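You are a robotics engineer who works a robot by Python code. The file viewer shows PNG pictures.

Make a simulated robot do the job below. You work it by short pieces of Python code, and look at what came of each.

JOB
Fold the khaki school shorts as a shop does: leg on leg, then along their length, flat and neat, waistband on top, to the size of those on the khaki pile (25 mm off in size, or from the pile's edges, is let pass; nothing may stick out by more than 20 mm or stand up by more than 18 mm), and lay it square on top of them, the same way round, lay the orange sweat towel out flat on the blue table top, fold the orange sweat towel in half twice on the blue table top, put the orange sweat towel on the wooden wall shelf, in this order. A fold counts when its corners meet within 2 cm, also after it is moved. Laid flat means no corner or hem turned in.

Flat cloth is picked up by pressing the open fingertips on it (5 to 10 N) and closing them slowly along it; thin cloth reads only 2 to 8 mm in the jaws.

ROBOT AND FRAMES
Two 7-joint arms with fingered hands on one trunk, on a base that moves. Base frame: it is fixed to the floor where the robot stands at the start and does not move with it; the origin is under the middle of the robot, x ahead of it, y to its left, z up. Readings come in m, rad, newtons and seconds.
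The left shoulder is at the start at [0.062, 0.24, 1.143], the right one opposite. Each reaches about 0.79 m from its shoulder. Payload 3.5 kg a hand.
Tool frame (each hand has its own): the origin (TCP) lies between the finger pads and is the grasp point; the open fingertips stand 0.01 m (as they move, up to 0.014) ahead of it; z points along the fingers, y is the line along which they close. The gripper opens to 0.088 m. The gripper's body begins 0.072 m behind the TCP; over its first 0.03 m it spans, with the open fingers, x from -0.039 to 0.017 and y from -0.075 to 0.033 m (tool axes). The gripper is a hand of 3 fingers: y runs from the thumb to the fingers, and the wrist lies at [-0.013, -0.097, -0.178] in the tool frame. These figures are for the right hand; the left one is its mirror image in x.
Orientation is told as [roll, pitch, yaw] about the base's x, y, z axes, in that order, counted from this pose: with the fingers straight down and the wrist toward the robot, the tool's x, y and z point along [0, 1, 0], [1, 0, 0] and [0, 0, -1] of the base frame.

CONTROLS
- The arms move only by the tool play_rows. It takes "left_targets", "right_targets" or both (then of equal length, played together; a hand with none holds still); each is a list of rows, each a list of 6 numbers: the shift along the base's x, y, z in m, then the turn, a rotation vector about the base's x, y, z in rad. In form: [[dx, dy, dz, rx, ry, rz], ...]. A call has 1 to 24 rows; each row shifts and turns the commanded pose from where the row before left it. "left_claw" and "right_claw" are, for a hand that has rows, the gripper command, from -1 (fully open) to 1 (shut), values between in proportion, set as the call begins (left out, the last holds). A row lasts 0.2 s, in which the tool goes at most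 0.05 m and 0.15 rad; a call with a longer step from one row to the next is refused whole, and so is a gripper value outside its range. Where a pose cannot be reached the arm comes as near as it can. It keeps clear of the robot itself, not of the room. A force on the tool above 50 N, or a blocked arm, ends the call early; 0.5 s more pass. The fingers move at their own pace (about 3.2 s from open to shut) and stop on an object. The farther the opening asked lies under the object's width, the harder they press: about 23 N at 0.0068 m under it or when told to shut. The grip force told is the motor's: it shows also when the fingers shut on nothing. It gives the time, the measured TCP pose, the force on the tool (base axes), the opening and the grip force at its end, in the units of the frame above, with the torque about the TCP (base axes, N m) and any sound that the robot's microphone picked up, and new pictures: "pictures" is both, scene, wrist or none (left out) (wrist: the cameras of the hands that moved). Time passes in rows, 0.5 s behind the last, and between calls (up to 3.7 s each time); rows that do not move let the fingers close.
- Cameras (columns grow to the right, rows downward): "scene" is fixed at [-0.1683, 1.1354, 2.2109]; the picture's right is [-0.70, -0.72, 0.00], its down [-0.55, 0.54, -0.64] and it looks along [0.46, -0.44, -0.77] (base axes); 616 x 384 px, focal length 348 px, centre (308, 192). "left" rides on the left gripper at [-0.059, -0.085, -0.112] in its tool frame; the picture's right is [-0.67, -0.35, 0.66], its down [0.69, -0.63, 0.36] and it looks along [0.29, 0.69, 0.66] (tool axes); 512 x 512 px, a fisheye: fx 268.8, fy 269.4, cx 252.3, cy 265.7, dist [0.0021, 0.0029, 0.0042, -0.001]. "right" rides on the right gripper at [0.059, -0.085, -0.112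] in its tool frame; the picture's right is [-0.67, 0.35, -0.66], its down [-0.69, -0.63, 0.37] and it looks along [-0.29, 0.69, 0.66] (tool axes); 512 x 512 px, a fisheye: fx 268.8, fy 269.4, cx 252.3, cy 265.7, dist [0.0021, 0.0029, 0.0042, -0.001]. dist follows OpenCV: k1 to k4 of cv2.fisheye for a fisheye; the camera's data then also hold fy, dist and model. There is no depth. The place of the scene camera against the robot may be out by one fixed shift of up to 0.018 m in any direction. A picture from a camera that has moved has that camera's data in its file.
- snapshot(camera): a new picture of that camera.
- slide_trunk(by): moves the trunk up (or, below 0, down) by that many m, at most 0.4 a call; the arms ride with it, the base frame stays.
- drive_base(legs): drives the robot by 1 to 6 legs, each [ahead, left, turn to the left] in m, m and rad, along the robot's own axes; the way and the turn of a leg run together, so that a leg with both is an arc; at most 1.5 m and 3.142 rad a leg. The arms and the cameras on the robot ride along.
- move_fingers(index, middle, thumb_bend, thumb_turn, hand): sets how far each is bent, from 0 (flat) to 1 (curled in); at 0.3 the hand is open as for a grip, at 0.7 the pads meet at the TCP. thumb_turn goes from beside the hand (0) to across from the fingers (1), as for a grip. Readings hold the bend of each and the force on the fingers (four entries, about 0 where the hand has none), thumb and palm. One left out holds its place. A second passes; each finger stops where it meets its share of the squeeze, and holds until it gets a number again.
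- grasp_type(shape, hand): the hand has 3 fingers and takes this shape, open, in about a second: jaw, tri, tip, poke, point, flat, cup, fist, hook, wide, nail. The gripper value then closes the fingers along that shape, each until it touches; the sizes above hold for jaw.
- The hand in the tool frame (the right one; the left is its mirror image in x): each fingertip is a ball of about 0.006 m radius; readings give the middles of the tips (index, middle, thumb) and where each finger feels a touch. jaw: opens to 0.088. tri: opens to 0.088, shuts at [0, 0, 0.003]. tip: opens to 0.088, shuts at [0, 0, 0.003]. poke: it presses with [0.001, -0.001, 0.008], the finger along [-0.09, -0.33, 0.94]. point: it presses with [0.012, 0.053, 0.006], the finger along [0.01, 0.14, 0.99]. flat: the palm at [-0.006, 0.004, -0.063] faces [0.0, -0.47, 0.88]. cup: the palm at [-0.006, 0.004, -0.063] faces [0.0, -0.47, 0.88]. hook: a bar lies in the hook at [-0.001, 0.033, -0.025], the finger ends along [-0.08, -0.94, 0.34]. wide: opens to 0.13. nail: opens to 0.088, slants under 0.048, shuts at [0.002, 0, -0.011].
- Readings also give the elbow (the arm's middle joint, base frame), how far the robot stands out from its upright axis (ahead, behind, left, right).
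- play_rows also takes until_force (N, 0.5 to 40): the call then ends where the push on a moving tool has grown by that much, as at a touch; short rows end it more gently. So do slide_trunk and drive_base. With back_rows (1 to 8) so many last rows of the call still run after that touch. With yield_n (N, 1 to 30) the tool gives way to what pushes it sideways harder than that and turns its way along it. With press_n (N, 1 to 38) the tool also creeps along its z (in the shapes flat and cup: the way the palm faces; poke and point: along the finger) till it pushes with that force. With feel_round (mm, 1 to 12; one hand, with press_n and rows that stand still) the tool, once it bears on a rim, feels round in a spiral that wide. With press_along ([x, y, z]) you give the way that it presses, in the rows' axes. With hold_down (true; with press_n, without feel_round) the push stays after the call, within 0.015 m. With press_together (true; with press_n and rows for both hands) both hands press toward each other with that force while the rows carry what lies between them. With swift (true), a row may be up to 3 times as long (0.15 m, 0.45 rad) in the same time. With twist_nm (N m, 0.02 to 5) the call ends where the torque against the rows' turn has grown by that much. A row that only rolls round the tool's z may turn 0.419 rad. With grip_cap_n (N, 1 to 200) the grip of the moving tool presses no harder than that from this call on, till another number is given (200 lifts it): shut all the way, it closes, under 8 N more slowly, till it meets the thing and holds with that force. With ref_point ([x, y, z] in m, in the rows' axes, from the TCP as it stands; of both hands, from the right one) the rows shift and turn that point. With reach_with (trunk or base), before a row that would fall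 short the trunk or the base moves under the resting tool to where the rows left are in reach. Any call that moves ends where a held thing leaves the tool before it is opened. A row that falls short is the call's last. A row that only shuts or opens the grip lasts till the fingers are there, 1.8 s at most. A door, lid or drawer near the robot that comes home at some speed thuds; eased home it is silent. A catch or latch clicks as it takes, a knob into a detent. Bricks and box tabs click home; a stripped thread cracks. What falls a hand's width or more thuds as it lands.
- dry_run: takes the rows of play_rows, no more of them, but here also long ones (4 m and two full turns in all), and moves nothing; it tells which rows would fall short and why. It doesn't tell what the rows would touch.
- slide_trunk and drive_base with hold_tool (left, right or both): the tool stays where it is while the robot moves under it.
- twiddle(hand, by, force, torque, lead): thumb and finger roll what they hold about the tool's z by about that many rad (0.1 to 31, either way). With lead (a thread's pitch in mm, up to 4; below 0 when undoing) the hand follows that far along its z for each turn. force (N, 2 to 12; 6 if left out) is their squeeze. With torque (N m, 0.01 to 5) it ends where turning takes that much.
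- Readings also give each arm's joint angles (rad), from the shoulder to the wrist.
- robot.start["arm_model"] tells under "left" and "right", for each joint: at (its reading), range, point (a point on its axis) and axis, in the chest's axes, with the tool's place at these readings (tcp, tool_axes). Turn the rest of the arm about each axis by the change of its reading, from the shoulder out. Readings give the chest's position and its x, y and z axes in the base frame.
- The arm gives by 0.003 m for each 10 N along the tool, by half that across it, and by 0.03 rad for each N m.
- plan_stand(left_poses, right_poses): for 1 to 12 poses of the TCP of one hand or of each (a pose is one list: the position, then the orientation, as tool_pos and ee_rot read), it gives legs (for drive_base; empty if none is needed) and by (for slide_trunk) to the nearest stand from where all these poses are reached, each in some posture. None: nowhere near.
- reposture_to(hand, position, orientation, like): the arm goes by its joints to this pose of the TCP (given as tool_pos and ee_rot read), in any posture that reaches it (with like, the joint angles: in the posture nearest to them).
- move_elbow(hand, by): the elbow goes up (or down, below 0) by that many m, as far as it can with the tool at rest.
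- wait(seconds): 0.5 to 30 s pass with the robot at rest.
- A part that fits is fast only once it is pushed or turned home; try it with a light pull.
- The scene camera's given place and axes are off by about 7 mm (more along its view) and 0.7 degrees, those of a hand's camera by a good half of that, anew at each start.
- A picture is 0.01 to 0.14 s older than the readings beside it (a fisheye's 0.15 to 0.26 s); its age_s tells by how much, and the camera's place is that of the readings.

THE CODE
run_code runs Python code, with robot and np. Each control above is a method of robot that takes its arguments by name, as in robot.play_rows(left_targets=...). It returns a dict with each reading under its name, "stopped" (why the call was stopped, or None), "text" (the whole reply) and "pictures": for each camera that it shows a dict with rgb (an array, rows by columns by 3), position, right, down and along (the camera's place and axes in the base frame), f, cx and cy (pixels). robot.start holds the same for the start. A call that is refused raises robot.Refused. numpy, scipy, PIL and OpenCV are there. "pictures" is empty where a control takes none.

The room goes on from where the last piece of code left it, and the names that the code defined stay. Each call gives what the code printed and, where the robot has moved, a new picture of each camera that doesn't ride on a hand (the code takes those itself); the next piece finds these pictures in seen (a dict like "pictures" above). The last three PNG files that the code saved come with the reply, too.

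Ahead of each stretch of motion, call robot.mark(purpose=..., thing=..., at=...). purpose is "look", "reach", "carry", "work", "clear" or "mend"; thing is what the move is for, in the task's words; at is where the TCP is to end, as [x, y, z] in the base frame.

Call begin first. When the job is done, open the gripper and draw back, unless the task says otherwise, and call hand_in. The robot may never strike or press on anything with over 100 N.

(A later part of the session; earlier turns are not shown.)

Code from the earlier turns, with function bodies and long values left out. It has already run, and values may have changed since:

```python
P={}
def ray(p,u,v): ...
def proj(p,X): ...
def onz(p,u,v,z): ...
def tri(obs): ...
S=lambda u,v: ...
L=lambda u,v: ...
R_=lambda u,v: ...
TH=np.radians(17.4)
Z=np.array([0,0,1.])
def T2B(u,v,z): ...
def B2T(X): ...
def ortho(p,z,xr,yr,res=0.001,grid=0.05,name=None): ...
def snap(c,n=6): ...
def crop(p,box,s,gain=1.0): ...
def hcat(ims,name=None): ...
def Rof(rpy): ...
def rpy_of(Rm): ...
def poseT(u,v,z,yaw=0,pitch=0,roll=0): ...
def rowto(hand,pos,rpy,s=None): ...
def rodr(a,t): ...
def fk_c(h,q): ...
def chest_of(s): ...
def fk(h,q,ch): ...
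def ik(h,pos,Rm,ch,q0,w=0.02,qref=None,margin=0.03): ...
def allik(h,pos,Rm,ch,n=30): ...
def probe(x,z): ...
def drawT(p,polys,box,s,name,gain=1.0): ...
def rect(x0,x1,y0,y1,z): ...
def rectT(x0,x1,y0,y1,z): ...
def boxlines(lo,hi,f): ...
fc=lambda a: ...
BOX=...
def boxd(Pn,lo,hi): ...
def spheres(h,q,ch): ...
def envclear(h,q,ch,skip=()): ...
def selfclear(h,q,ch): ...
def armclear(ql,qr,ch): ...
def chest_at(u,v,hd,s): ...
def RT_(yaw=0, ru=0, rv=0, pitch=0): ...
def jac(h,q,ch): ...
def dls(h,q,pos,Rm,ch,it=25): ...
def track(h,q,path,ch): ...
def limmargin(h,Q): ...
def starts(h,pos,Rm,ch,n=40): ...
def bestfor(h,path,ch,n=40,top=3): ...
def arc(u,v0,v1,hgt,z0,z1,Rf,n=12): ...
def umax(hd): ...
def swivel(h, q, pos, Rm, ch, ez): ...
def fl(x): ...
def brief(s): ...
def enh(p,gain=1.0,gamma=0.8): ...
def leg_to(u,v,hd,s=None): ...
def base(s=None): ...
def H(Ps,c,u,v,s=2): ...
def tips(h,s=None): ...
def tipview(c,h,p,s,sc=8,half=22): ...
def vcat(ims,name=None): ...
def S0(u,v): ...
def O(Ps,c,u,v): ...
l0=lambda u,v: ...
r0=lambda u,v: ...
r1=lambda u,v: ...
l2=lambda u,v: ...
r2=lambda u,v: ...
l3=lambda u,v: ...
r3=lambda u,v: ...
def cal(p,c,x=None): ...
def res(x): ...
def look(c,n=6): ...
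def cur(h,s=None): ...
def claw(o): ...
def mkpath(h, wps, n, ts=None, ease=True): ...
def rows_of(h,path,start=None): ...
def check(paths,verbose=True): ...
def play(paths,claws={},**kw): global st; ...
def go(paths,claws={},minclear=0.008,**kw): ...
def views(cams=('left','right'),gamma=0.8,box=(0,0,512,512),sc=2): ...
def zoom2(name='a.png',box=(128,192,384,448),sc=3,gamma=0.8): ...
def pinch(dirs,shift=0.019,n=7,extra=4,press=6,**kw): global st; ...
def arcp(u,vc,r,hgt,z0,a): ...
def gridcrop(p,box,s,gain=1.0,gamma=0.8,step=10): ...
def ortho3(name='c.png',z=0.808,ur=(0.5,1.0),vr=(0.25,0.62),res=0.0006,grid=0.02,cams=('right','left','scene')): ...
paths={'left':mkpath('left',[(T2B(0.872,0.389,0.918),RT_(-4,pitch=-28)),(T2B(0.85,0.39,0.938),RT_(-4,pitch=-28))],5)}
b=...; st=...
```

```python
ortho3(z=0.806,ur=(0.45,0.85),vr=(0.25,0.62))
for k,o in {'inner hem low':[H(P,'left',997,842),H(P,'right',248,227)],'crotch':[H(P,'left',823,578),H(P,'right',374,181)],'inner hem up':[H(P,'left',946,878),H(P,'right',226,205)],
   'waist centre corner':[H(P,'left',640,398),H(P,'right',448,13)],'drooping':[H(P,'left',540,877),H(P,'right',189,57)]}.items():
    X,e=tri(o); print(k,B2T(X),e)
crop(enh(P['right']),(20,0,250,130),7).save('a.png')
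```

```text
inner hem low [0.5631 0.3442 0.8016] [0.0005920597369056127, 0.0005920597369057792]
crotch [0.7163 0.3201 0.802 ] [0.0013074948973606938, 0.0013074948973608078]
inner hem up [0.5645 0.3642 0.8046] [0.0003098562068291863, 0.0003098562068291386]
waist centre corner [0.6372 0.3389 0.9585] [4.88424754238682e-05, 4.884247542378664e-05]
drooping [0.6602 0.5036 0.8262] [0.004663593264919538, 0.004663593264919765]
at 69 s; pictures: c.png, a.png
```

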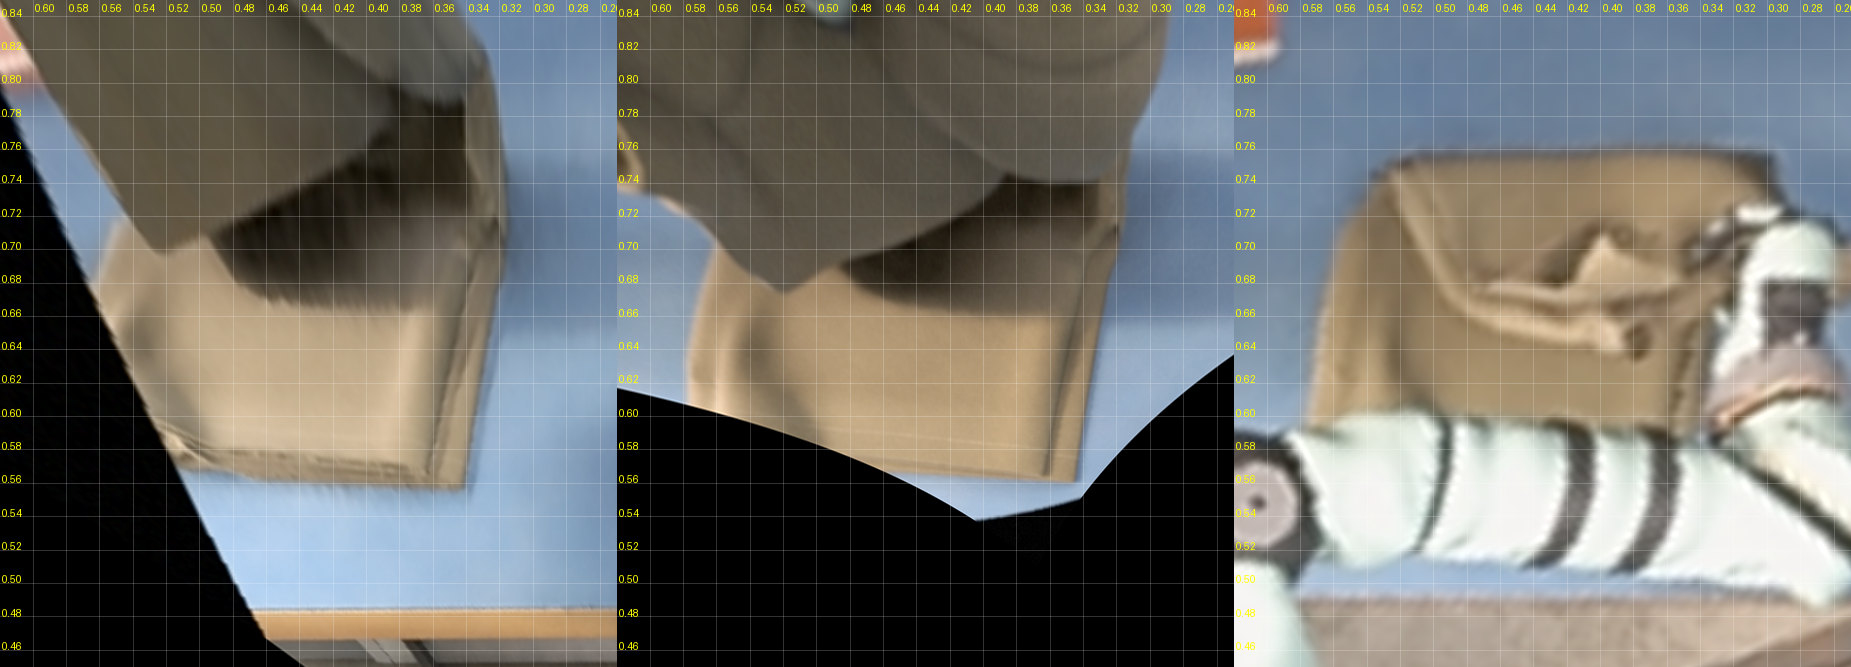

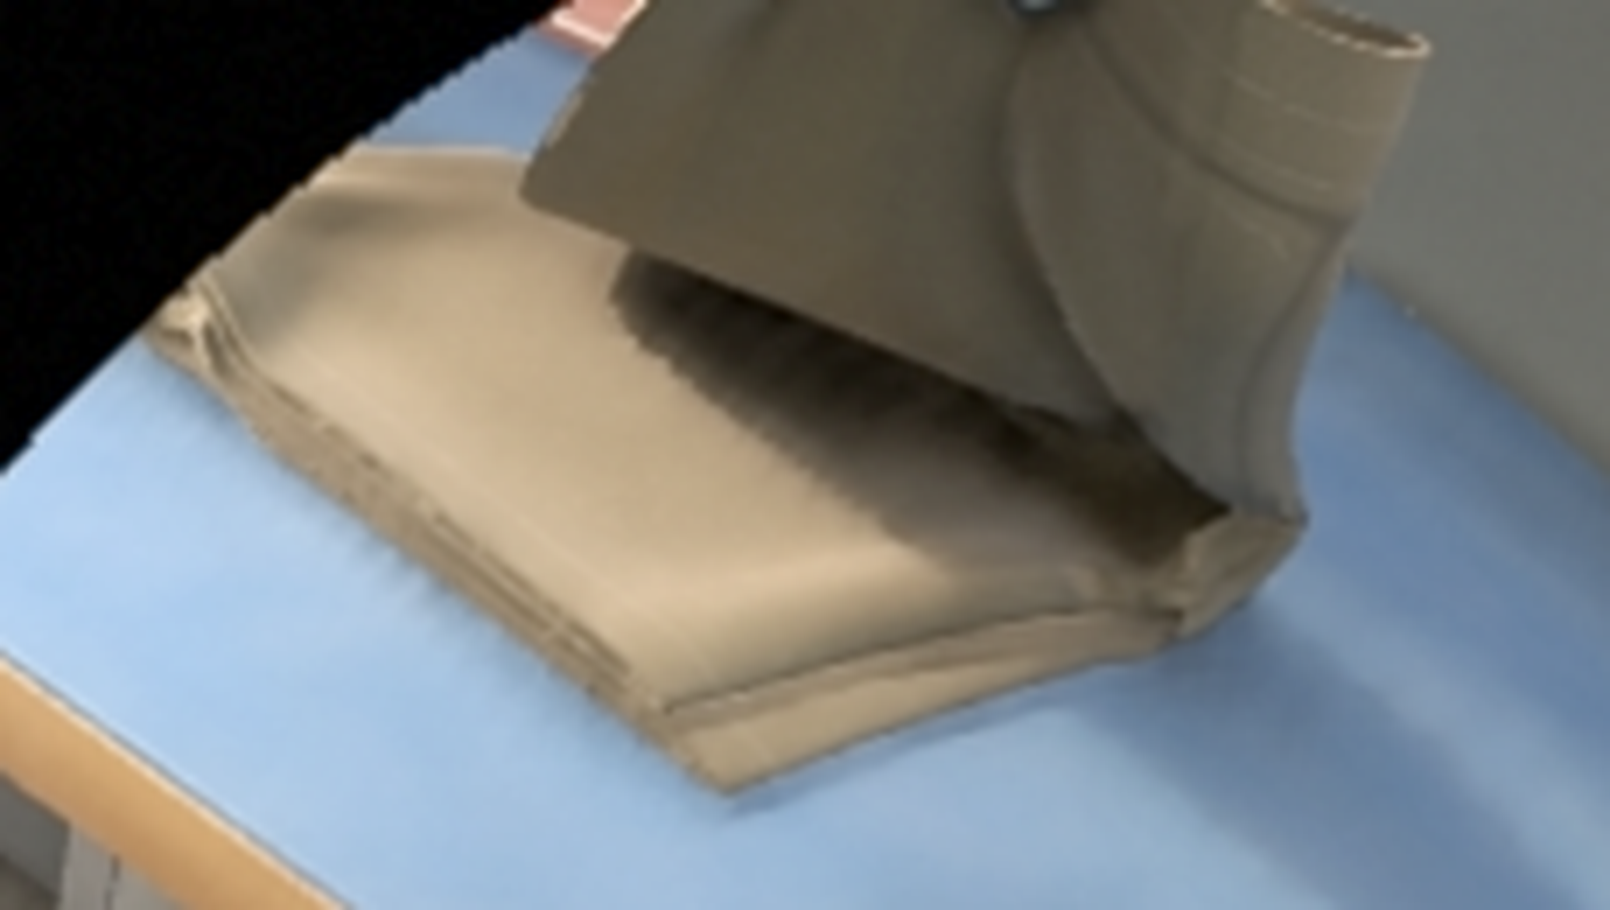

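```python
paths={'left':mkpath('left',[(T2B(0.60,0.408,0.93),RT_(-4,pitch=-33)),(T2B(0.562,0.411,0.888),RT_(-4,pitch=-38)),(T2B(0.545,0.412,0.845),RT_(-4,pitch=-40))],10)}
if go(paths):
    views(); crop(look('scene'),(200,170,350,320),7).save('c.png')
```

```text
left ikerr 0.0003 (0.068, 'hand-table') (0.171, 'wrist-trunk') lim 0.23 maxstep 0.020 0.031 qend [ 1.45  0.83 -1.4   2.11  0.93 -2.46  2.77] elbow [0.458 0.702 0.97 ]
arms (0.123, 'Lwrist-Rcam')
dry: ['every row is in reach']
t 71.3 stopped None
left T [0.5439 0.412  0.8447] rot [0.003, -0.693, 0.234] F [2.1, 2.3, -0.4] open 0.0 grip 9.4 ff [0.1, 0.0, 0.0, 0.1, 0.1, 0.0] q [1.349, 0.803, -1.276, 2.112, 0.862, -2.475, 2.662] (0.072, 'hand-table')
right T [0.3613 0.1731 0.8994] rot [0.003, -0.007, 0.094] F [-0.1, -0.1, 0.4] open 0.0641 grip 0.0 ff [0.0, 0.0, 0.0, 0.0, 0.0, 0.0] q [1.607, 1.321, -1.107, 2.262, 1.562, -1.536, 1.642] (0.195, 'hand-table')
  >> left joints allow a turn about the tool's z of: [1.92, -1.396]
at 75 s; pictures: scene, a.png, b.png, c.png
```

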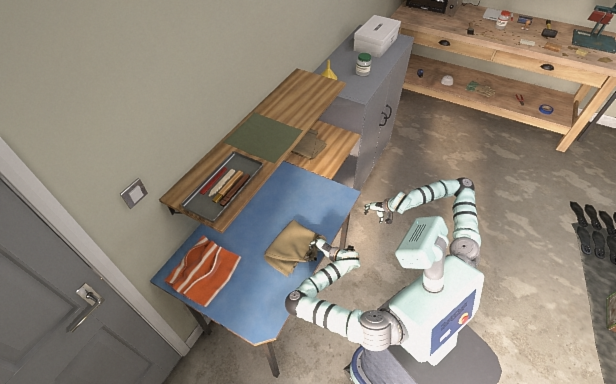

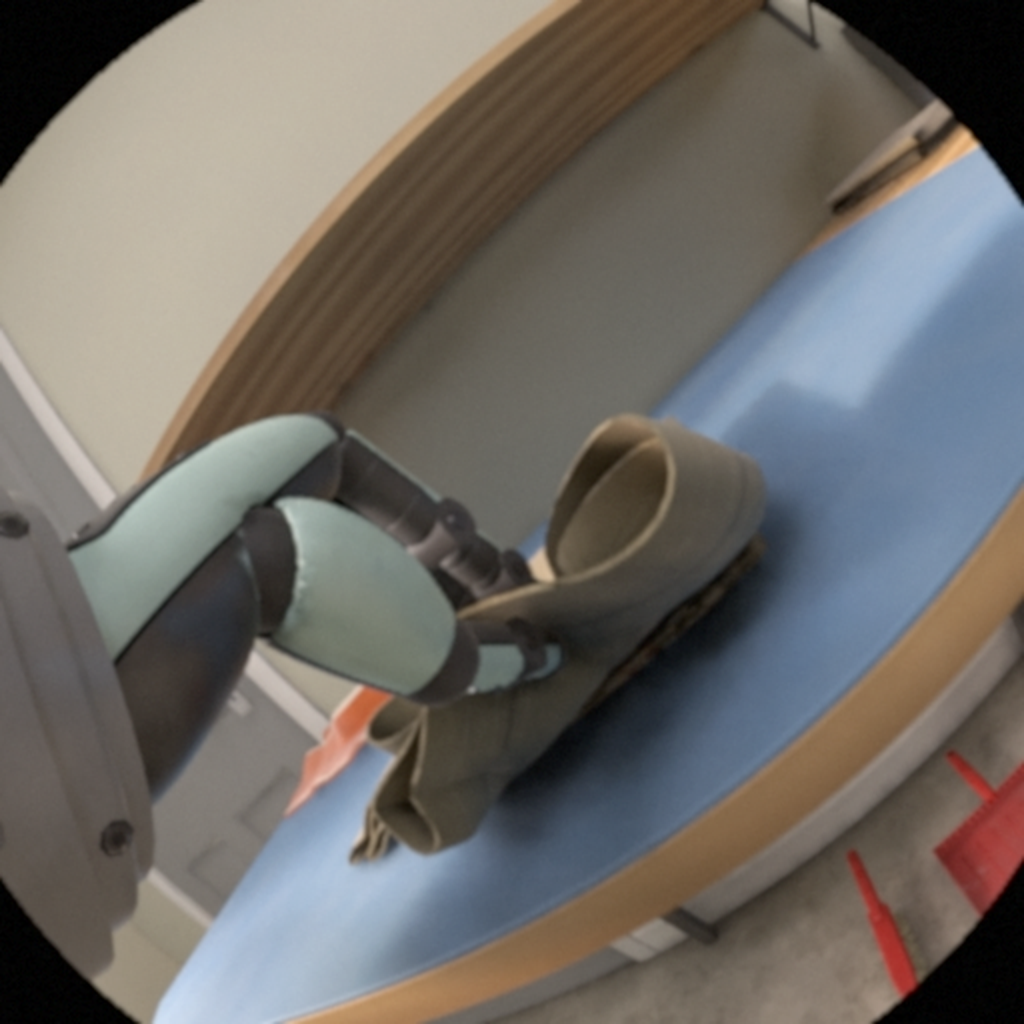

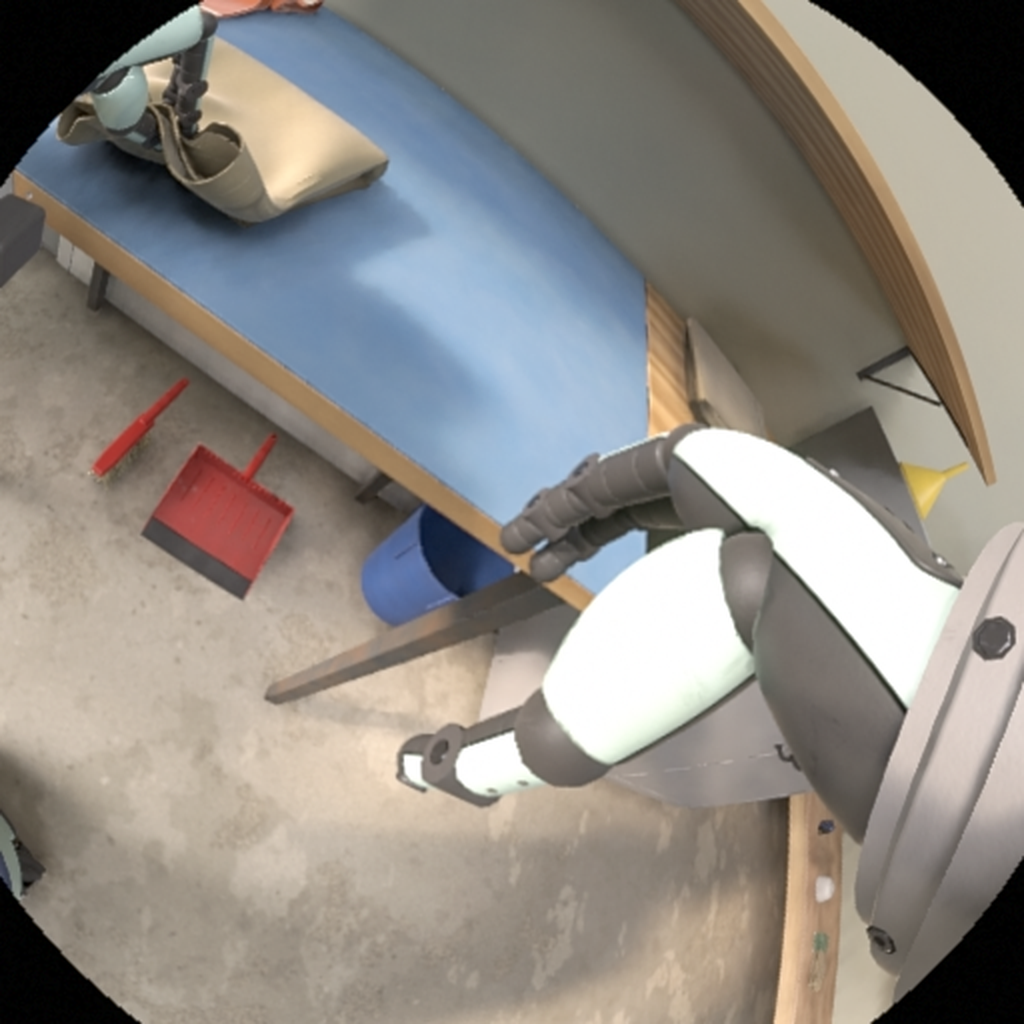

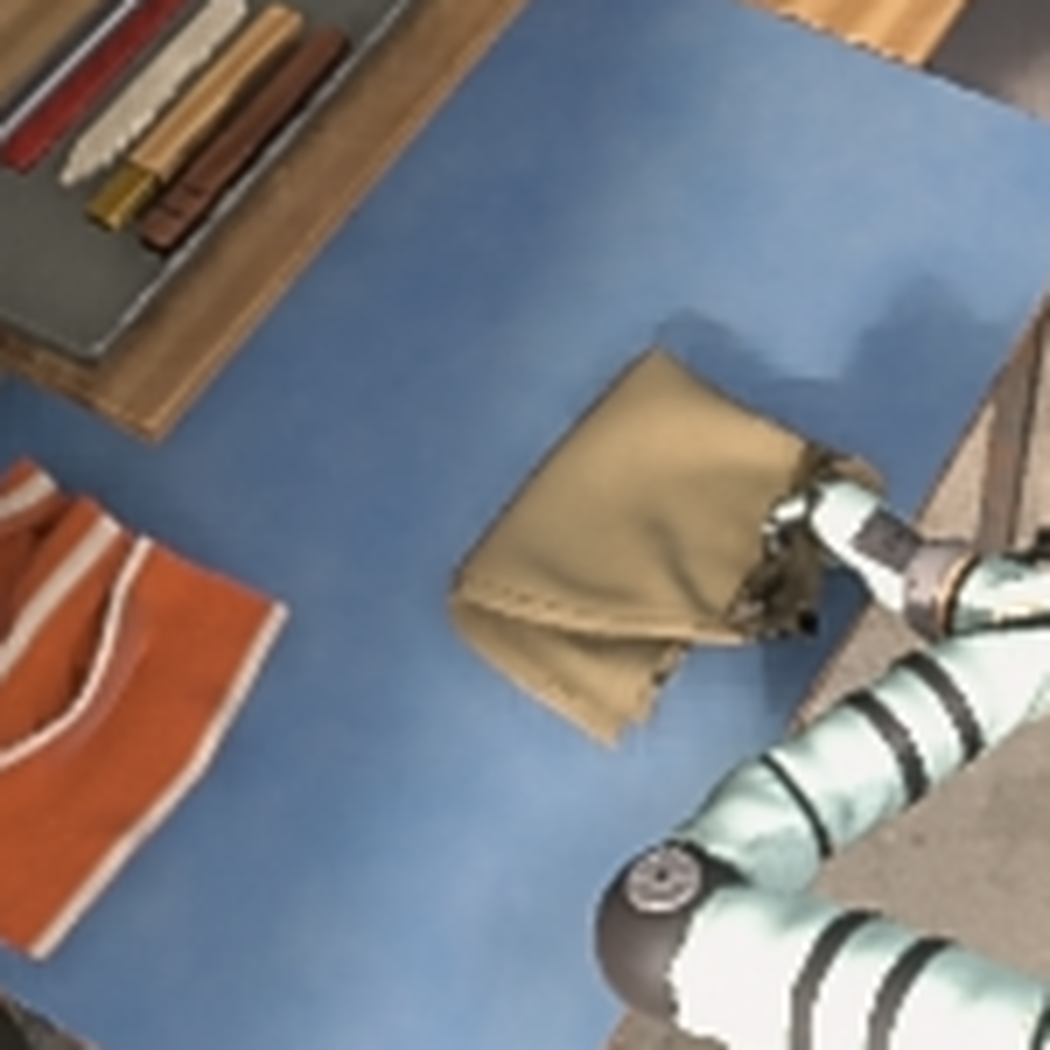

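```python
P['scene']=look('scene',8)
hcat([ortho(enh(P['scene']),0.815,(0.45,0.85),(0.25,0.62),res=0.0005,grid=0.02),ortho(enh(P['right']),0.812,(0.45,0.85),(0.25,0.62),res=0.0005,grid=0.02)],'c.png')
crop(enh(P['right']),(20,0,250,130),7).save('a.png')
```

```text
at 75 s; pictures: c.png, a.png
```

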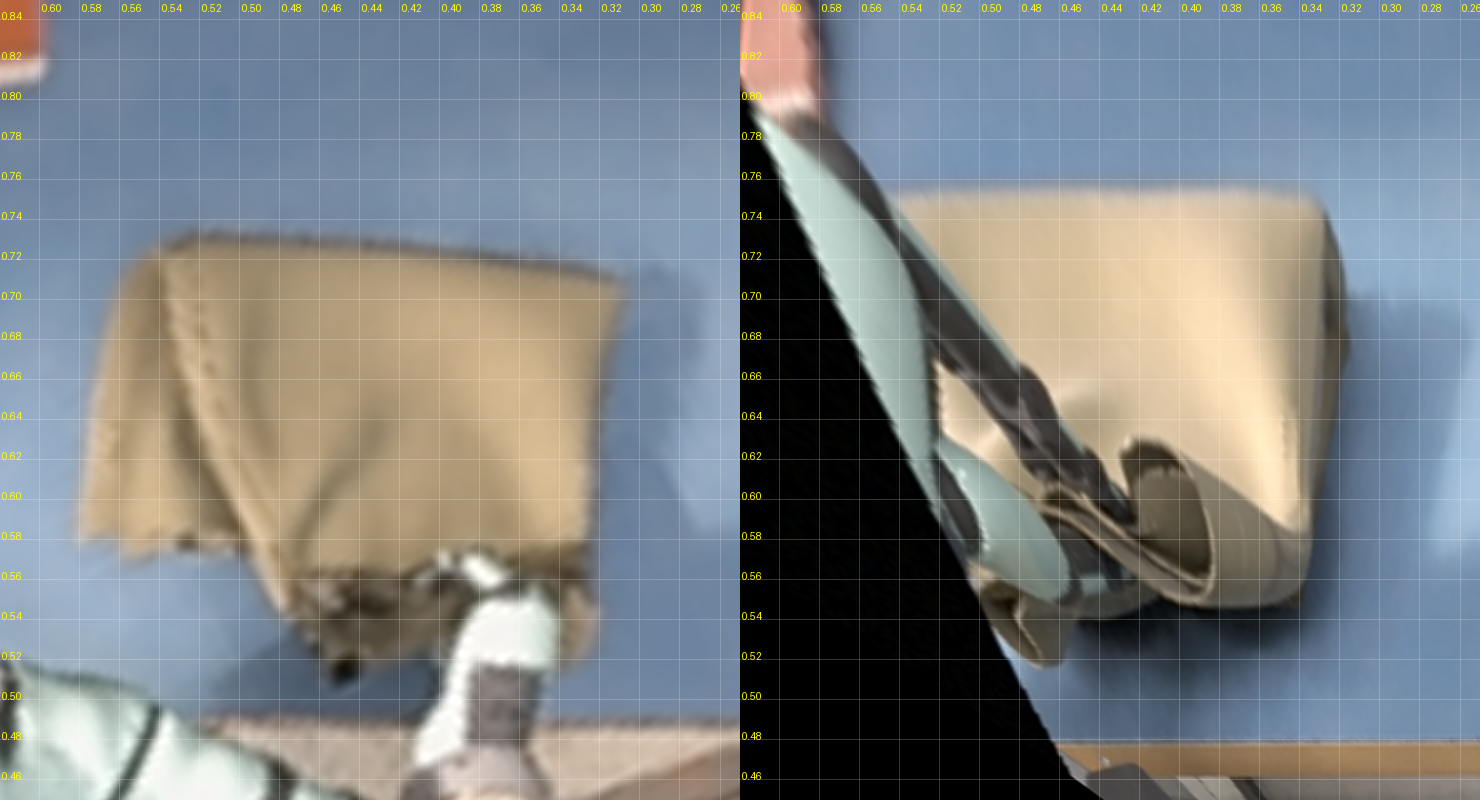

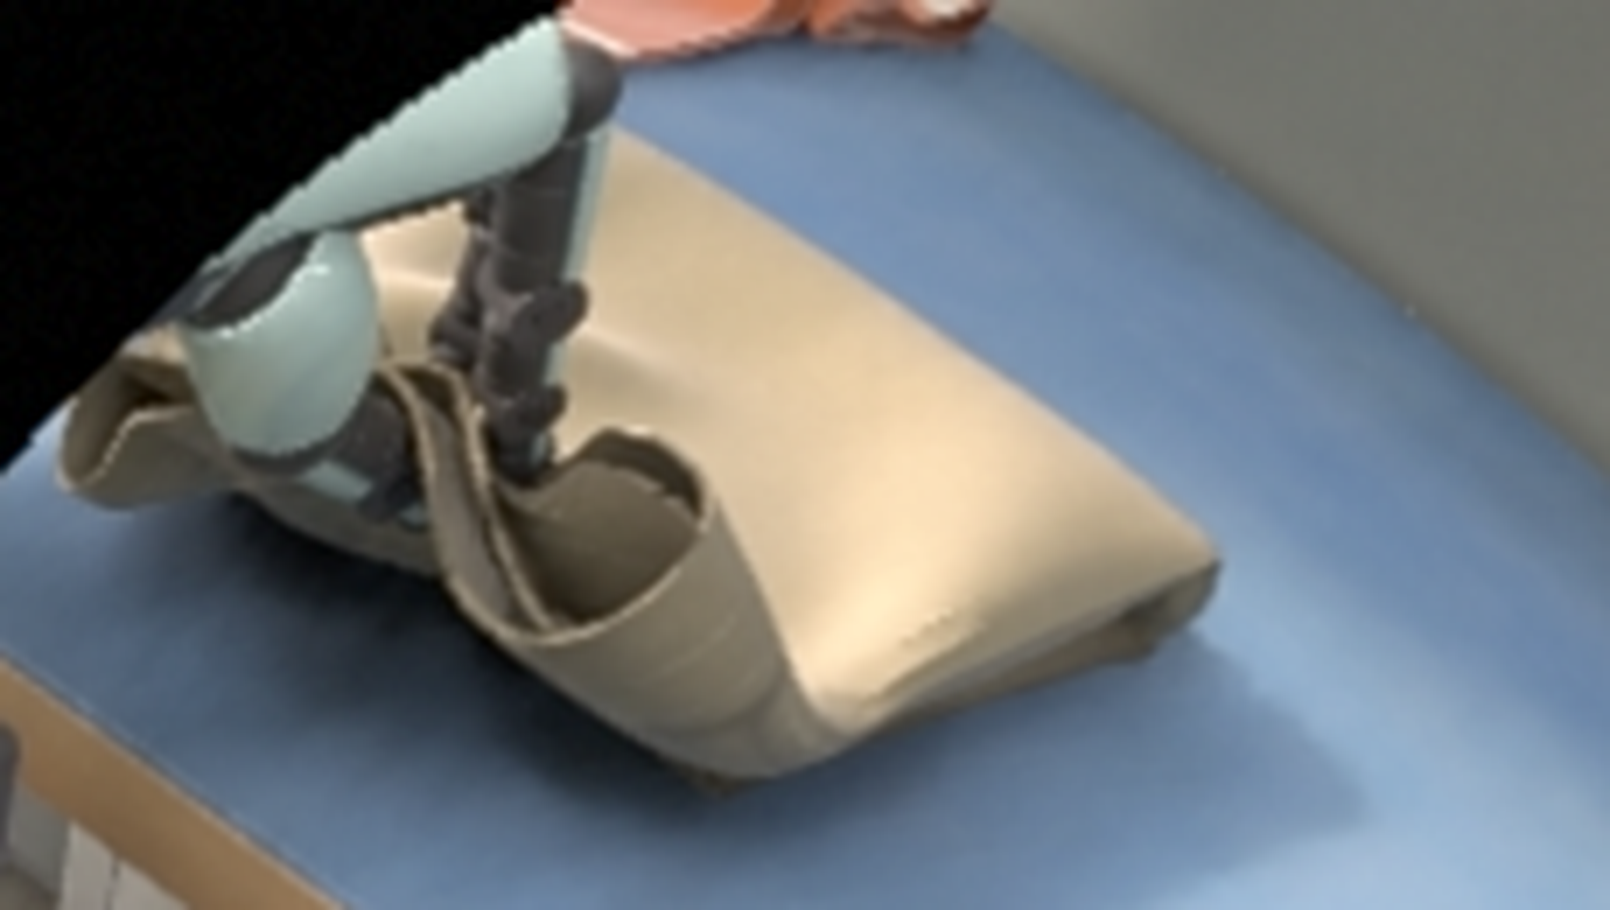

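```python
robot.mark(purpose='clear',thing='khaki school shorts',at=fl(T2B(0.46,0.43,0.86)))
p_,R_c=cur('left')
paths={'left':[(p_-0.002*Z*i,R_c) for i in (1,2,3,3)]}
play(paths,{'left':0.036})
paths={'left':mkpath('left',[(T2B(0.505,0.416,0.834),RT_(-8,pitch=-28)),(T2B(0.465,0.43,0.845),RT_(-20,pitch=-14))],8)}
if go(paths):
    views(); P['scene']=look('scene',8)
    ortho3(z=0.815,ur=(0.45,0.85),vr=(0.25,0.62))
```

```text
t 76.0 stopped None
left T [0.5451 0.4118 0.8393] rot [0.0, -0.702, 0.236] F [0.8, 0.3, 1.1] open 0.0368 grip 0.1 ff [0.1, 0.0, 0.0, 0.1, 0.0, 0.1] q [1.276, 0.778, -1.22, 2.094, 0.756, -2.431, 2.576] (0.065, 'fore-table')
right T [0.3612 0.1731 0.8995] rot [0.003, -0.007, 0.094] F [-0.2, 0.6, 0.1] open 0.0641 grip 0.1 ff [0.0, 0.1, 0.0, 0.0, 0.0, 0.1] q [1.602, 1.319, -1.108, 2.26, 1.557, -1.532, 1.641] (0.196, 'hand-table')
  >> left joints allow a turn about the tool's z of: [2.094, -1.396]
left ikerr 0.0003 (0.061, 'fore-table') (0.119, 'wrist-trunk') lim 0.14 maxstep 0.013 0.093 qend [ 1.26  0.94 -1.    2.37  1.23 -2.22  2.31] elbow [0.446 0.753 0.953]
arms (0.13, 'Lwrist-Rcam')
dry: ['every row is in reach']
t 78.1 stopped None
left T [0.4648 0.4303 0.8457] rot [0.002, -0.239, -0.047] F [-1.2, -0.5, 1.4] open 0.0368 grip 0.0 ff [0.0, 0.0, 0.0, 0.0, 0.1, 0.1] q [1.262, 0.923, -0.974, 2.374, 1.265, -2.262, 2.32] (0.093, 'fore-table')
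right T [0.3614 0.1733 0.8996] rot [0.002, -0.007, 0.094] F [0.1, -0.4, 0.1] open 0.0641 grip 0.1 ff [0.1, 0.0, 0.0, 0.0, 0.0, 0.0] q [1.607, 1.321, -1.107, 2.26, 1.56, -1.536, 1.641] (0.196, 'hand-table')
  >> left joints allow a turn about the tool's z of: [5.76, -0.349]
at 78 s; pictures: scene, a.png, b.png, c.png
```

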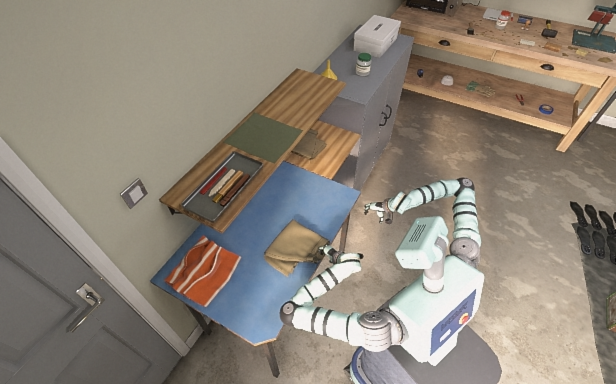

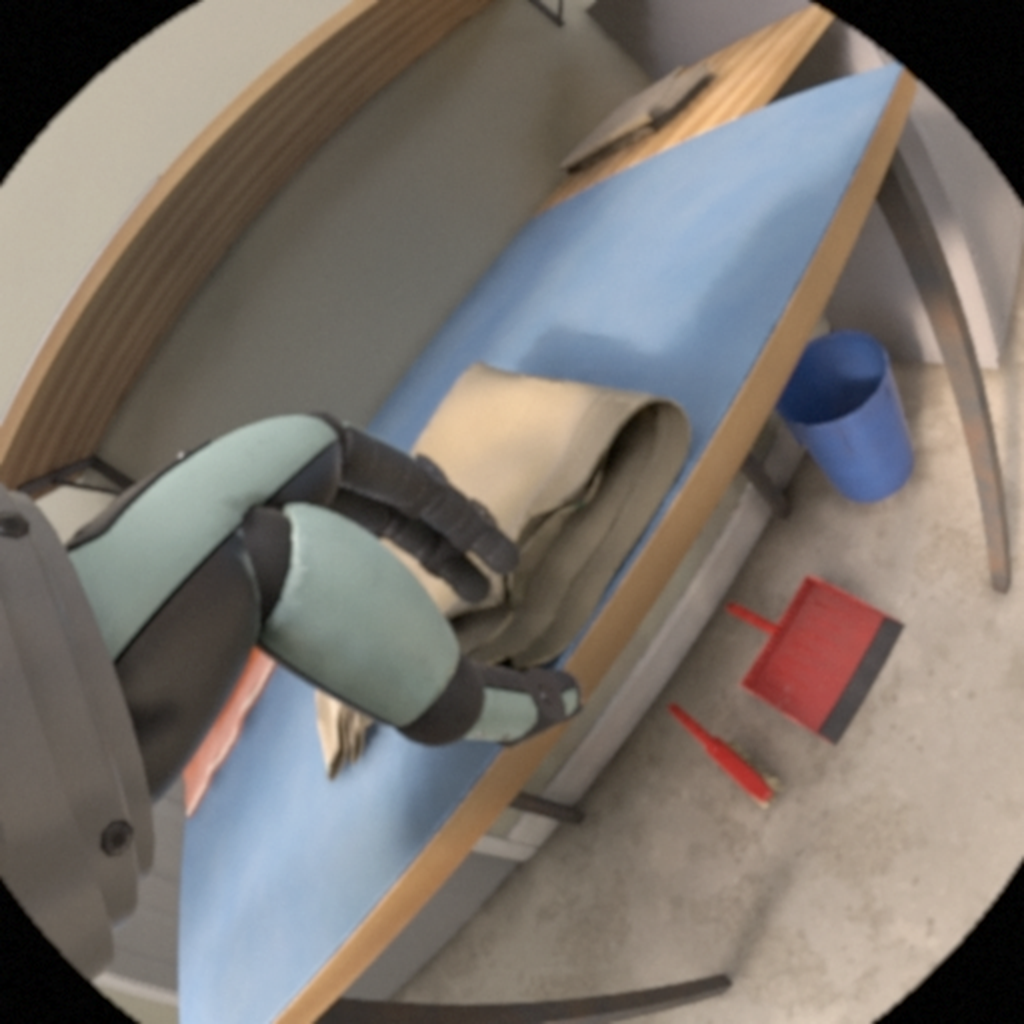

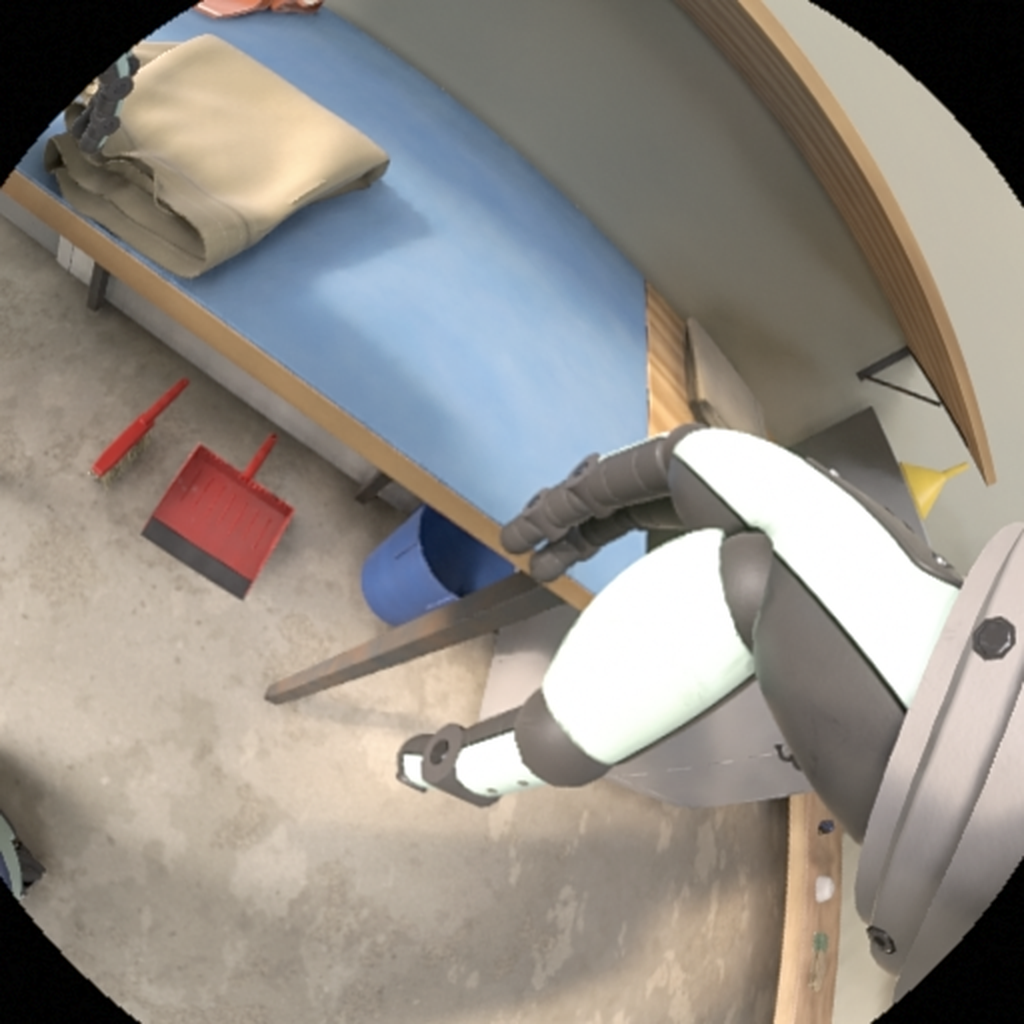

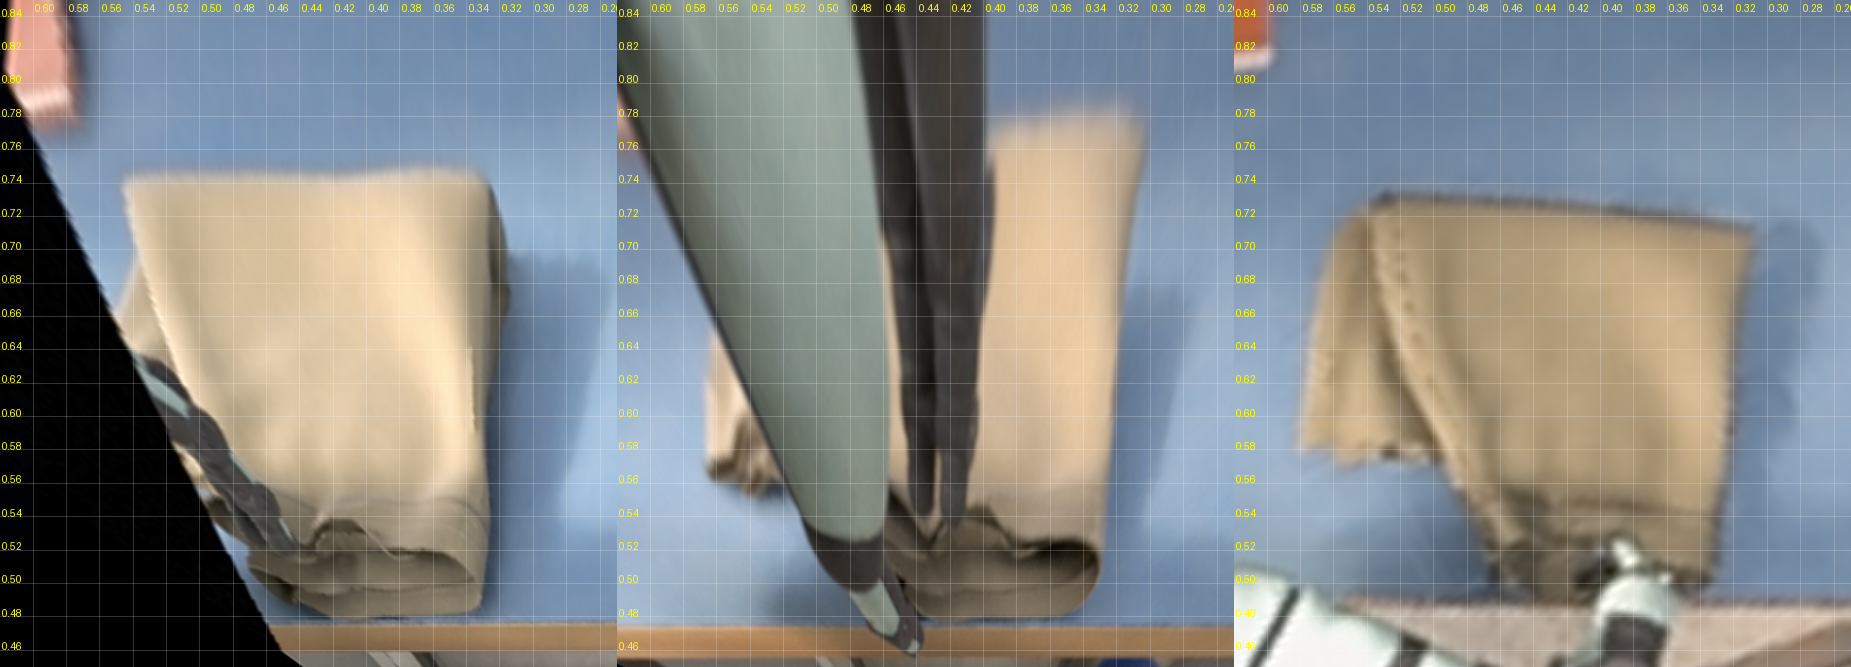

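```python
P6={c:look(c,10) for c in ('left','right','scene')}
gridcrop(P6['right'],(15,10,205,150),8).save('a.png')
gridcrop(P6['left'],(150,170,360,400),6).save('b.png')
```

```text
at 78 s; pictures: a.png, b.png
```

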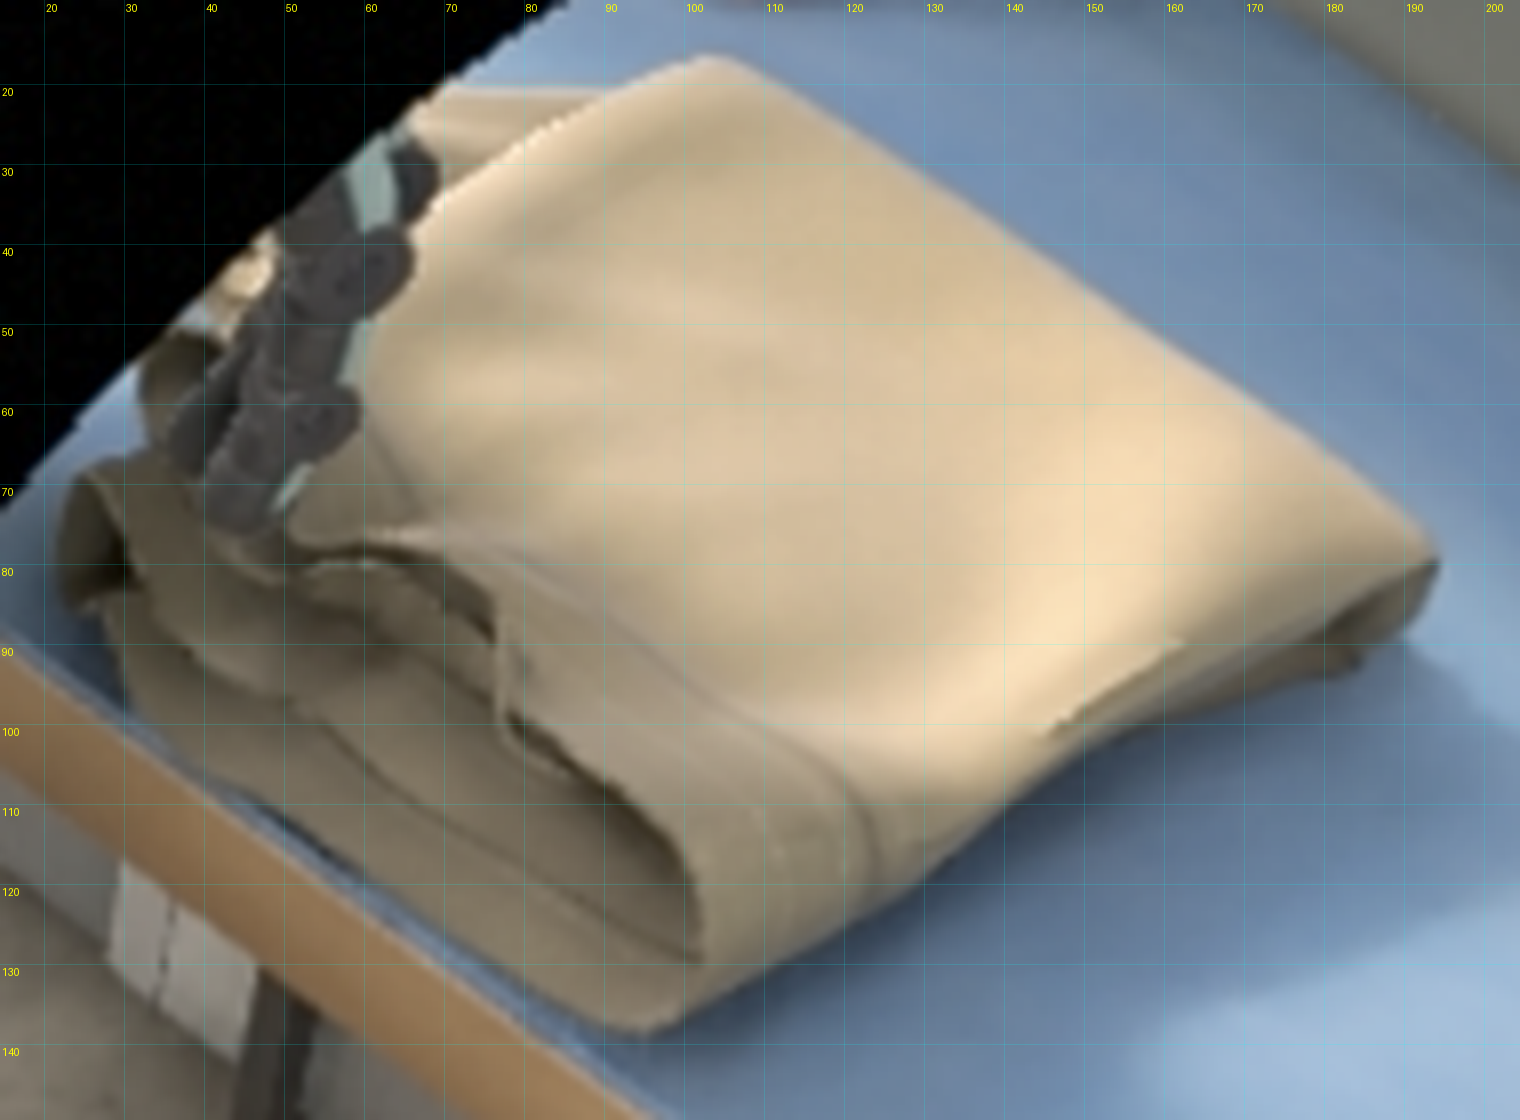

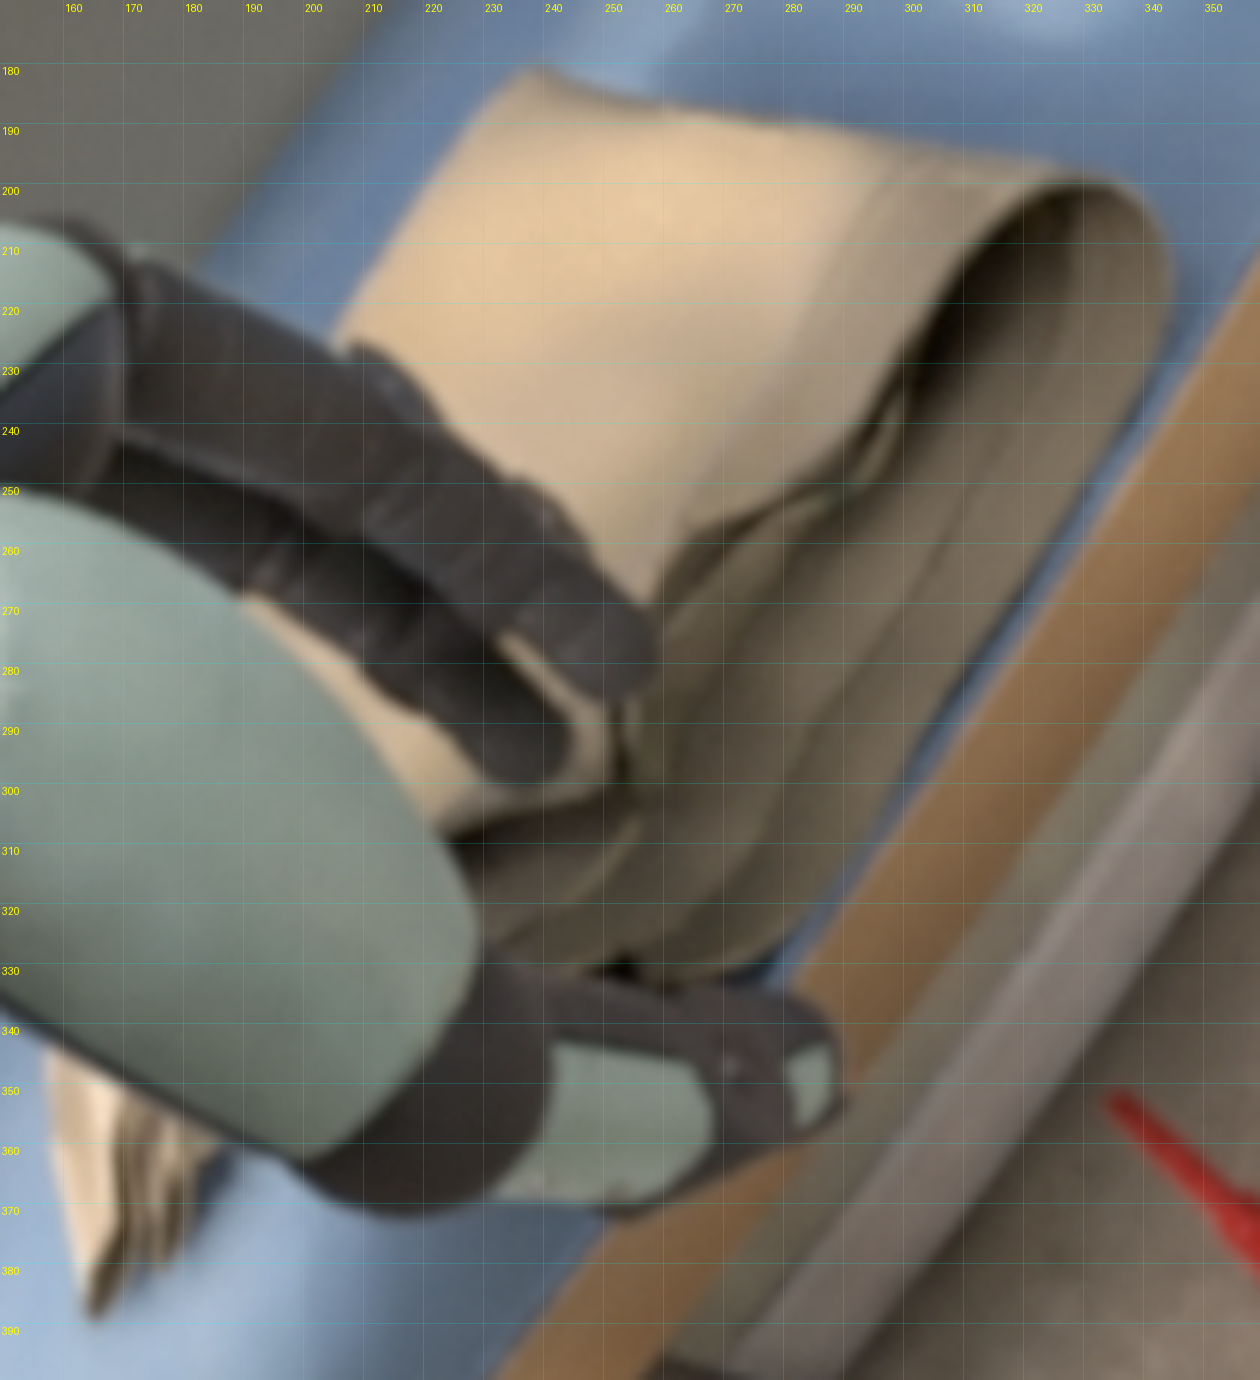

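```python
Lc,Rc_=P6['left'],P6['right']
for k,o in {'fold corner':[(Lc,239,181),(Rc_,194,79)],'wb kink':[(Lc,289,251),(Rc_,77.5,100)],'wb hump':[(Lc,264,258),(Rc_,70,78.5)],'wb dip':[(Lc,250,301),(Rc_,50,77)],
  'wb inner end':[(Lc,327,201),(Rc_,102,129.5)],'wb bottom':[(Lc,344,214),(Rc_,94,138)],'wb outer low':[(Lc,252,330),(Rc_,27,84)]}.items():
    X,e=tri(o); print(k,B2T(X),np.round(e,4))
print(B2T(Lc['position']),B2T(Rc_['position']))
```

```text
fold corner [0.7003 0.3201 0.8319] [0.0001 0.0001]
wb kink [0.5149 0.3844 0.8184] [0.0007 0.0007]
wb hump [0.5112 0.4009 0.837 ] [0.0008 0.0008]
wb dip [0.516  0.4329 0.8215] [0.0008 0.0008]
wb inner end [0.5036 0.3362 0.819 ] [0.0033 0.0033]
wb bottom [0.4957 0.3378 0.8074] [0.0009 0.0009]
wb outer low [0.4962 0.4475 0.8156] [0.0033 0.0033]
[0.3427 0.4133 0.9314] [0.2948 0.2449 1.0076]
at 78 s; pictures: none, as the robot has not moved
```

```python
del BOX['towel']
def RH(yaw,pitch=0,roll=0):
    # roll about the hand's own closing axis, pitch about its x, then yaw from the table's u
    return Rof([np.radians(roll),np.radians(pitch),TH+np.radians(yaw)])
def handpts(h,p,Rm,o):
    sx=1 if h=='right' else -1; y=o/2+0.006
    L_=[([.005,y,.003],.007),([-.009,y,.003],.007),([0,-y,.002],.007),([.008,y+.008,-.025],.01),([-.012,y+.008,-.025],.01),([.01,.5*y+.025,-.06],.012),([-.013,.5*y+.025,-.06],.012),([0,-y-.005,-.03],.01),([0,-.04,-.06],.016),
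        ([-.013,-.04,-.1],.036),([-.013,-.064,-.134],.045),([-.013,-.097,-.178],.058),([.062,-.092,-.12],.028),([.035,-.07,-.125],.012)]
    return np.array([p+Rm@np.array([a[0]*sx,a[1],a[2]]) for a,r in L_]),np.array([r for a,r in L_])
def handgap(pl,Rl,pr,Rr,o):
    a,ra=handpts('left',pl,Rl,o); b,rb=handpts('right',pr,Rr,o)
    d=np.linalg.norm(a[:,None]-b[None],axis=-1)-ra[:,None]-rb[None]; return round(float(d.min()),3),np.unravel_index(d.argmin(),d.shape)
for dy,ro in ((10,15),(15,12),(12,12),(20,8),(15,15)):
    Rl=RH(-94-dy,6,-ro); Rr=RH(-94+dy,6,ro)
    pl=T2B(0.690,0.372,0.82); pr=T2B(0.580,0.385,0.82)
    print(dy,ro,handgap(pl,Rl,pr,Rr,0.01),handgap(pl+0.028*Rl[:,1],Rl,pr+0.028*Rr[:,1],Rr,0.066),B2T(Rl@[.013,-.097,-.178]),B2T(Rr@[-.013,-.097,-.178]))
```

```text
10 15 (0.025, (np.int64(12), np.int64(12))) (0.015, (np.int64(12), np.int64(12))) [0.076  0.0623 0.1778] [-0.0665  0.0723  0.1778]
15 12 (0.026, (np.int64(12), np.int64(12))) (0.012, (np.int64(12), np.int64(12))) [0.0726 0.0581 0.1806] [-0.0638  0.0676  0.1806]
12 12 (0.017, (np.int64(12), np.int64(12))) (0.006, (np.int64(12), np.int64(12))) [0.0694 0.0618 0.1806] [-0.0602  0.0709  0.1806]
20 8 (0.024, (np.int64(12), np.int64(12))) (0.005, (np.int64(12), np.int64(12))) [0.0662 0.0562 0.1836] [-0.0578  0.0648  0.1836]
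15 15 (0.039, (np.int64(12), np.int64(12))) (0.025, (np.int64(12), np.int64(12))) [0.0811 0.0555 0.1778] [-0.0726  0.0662  0.1778]
at 78 s; pictures: none, as the robot has not moved
```

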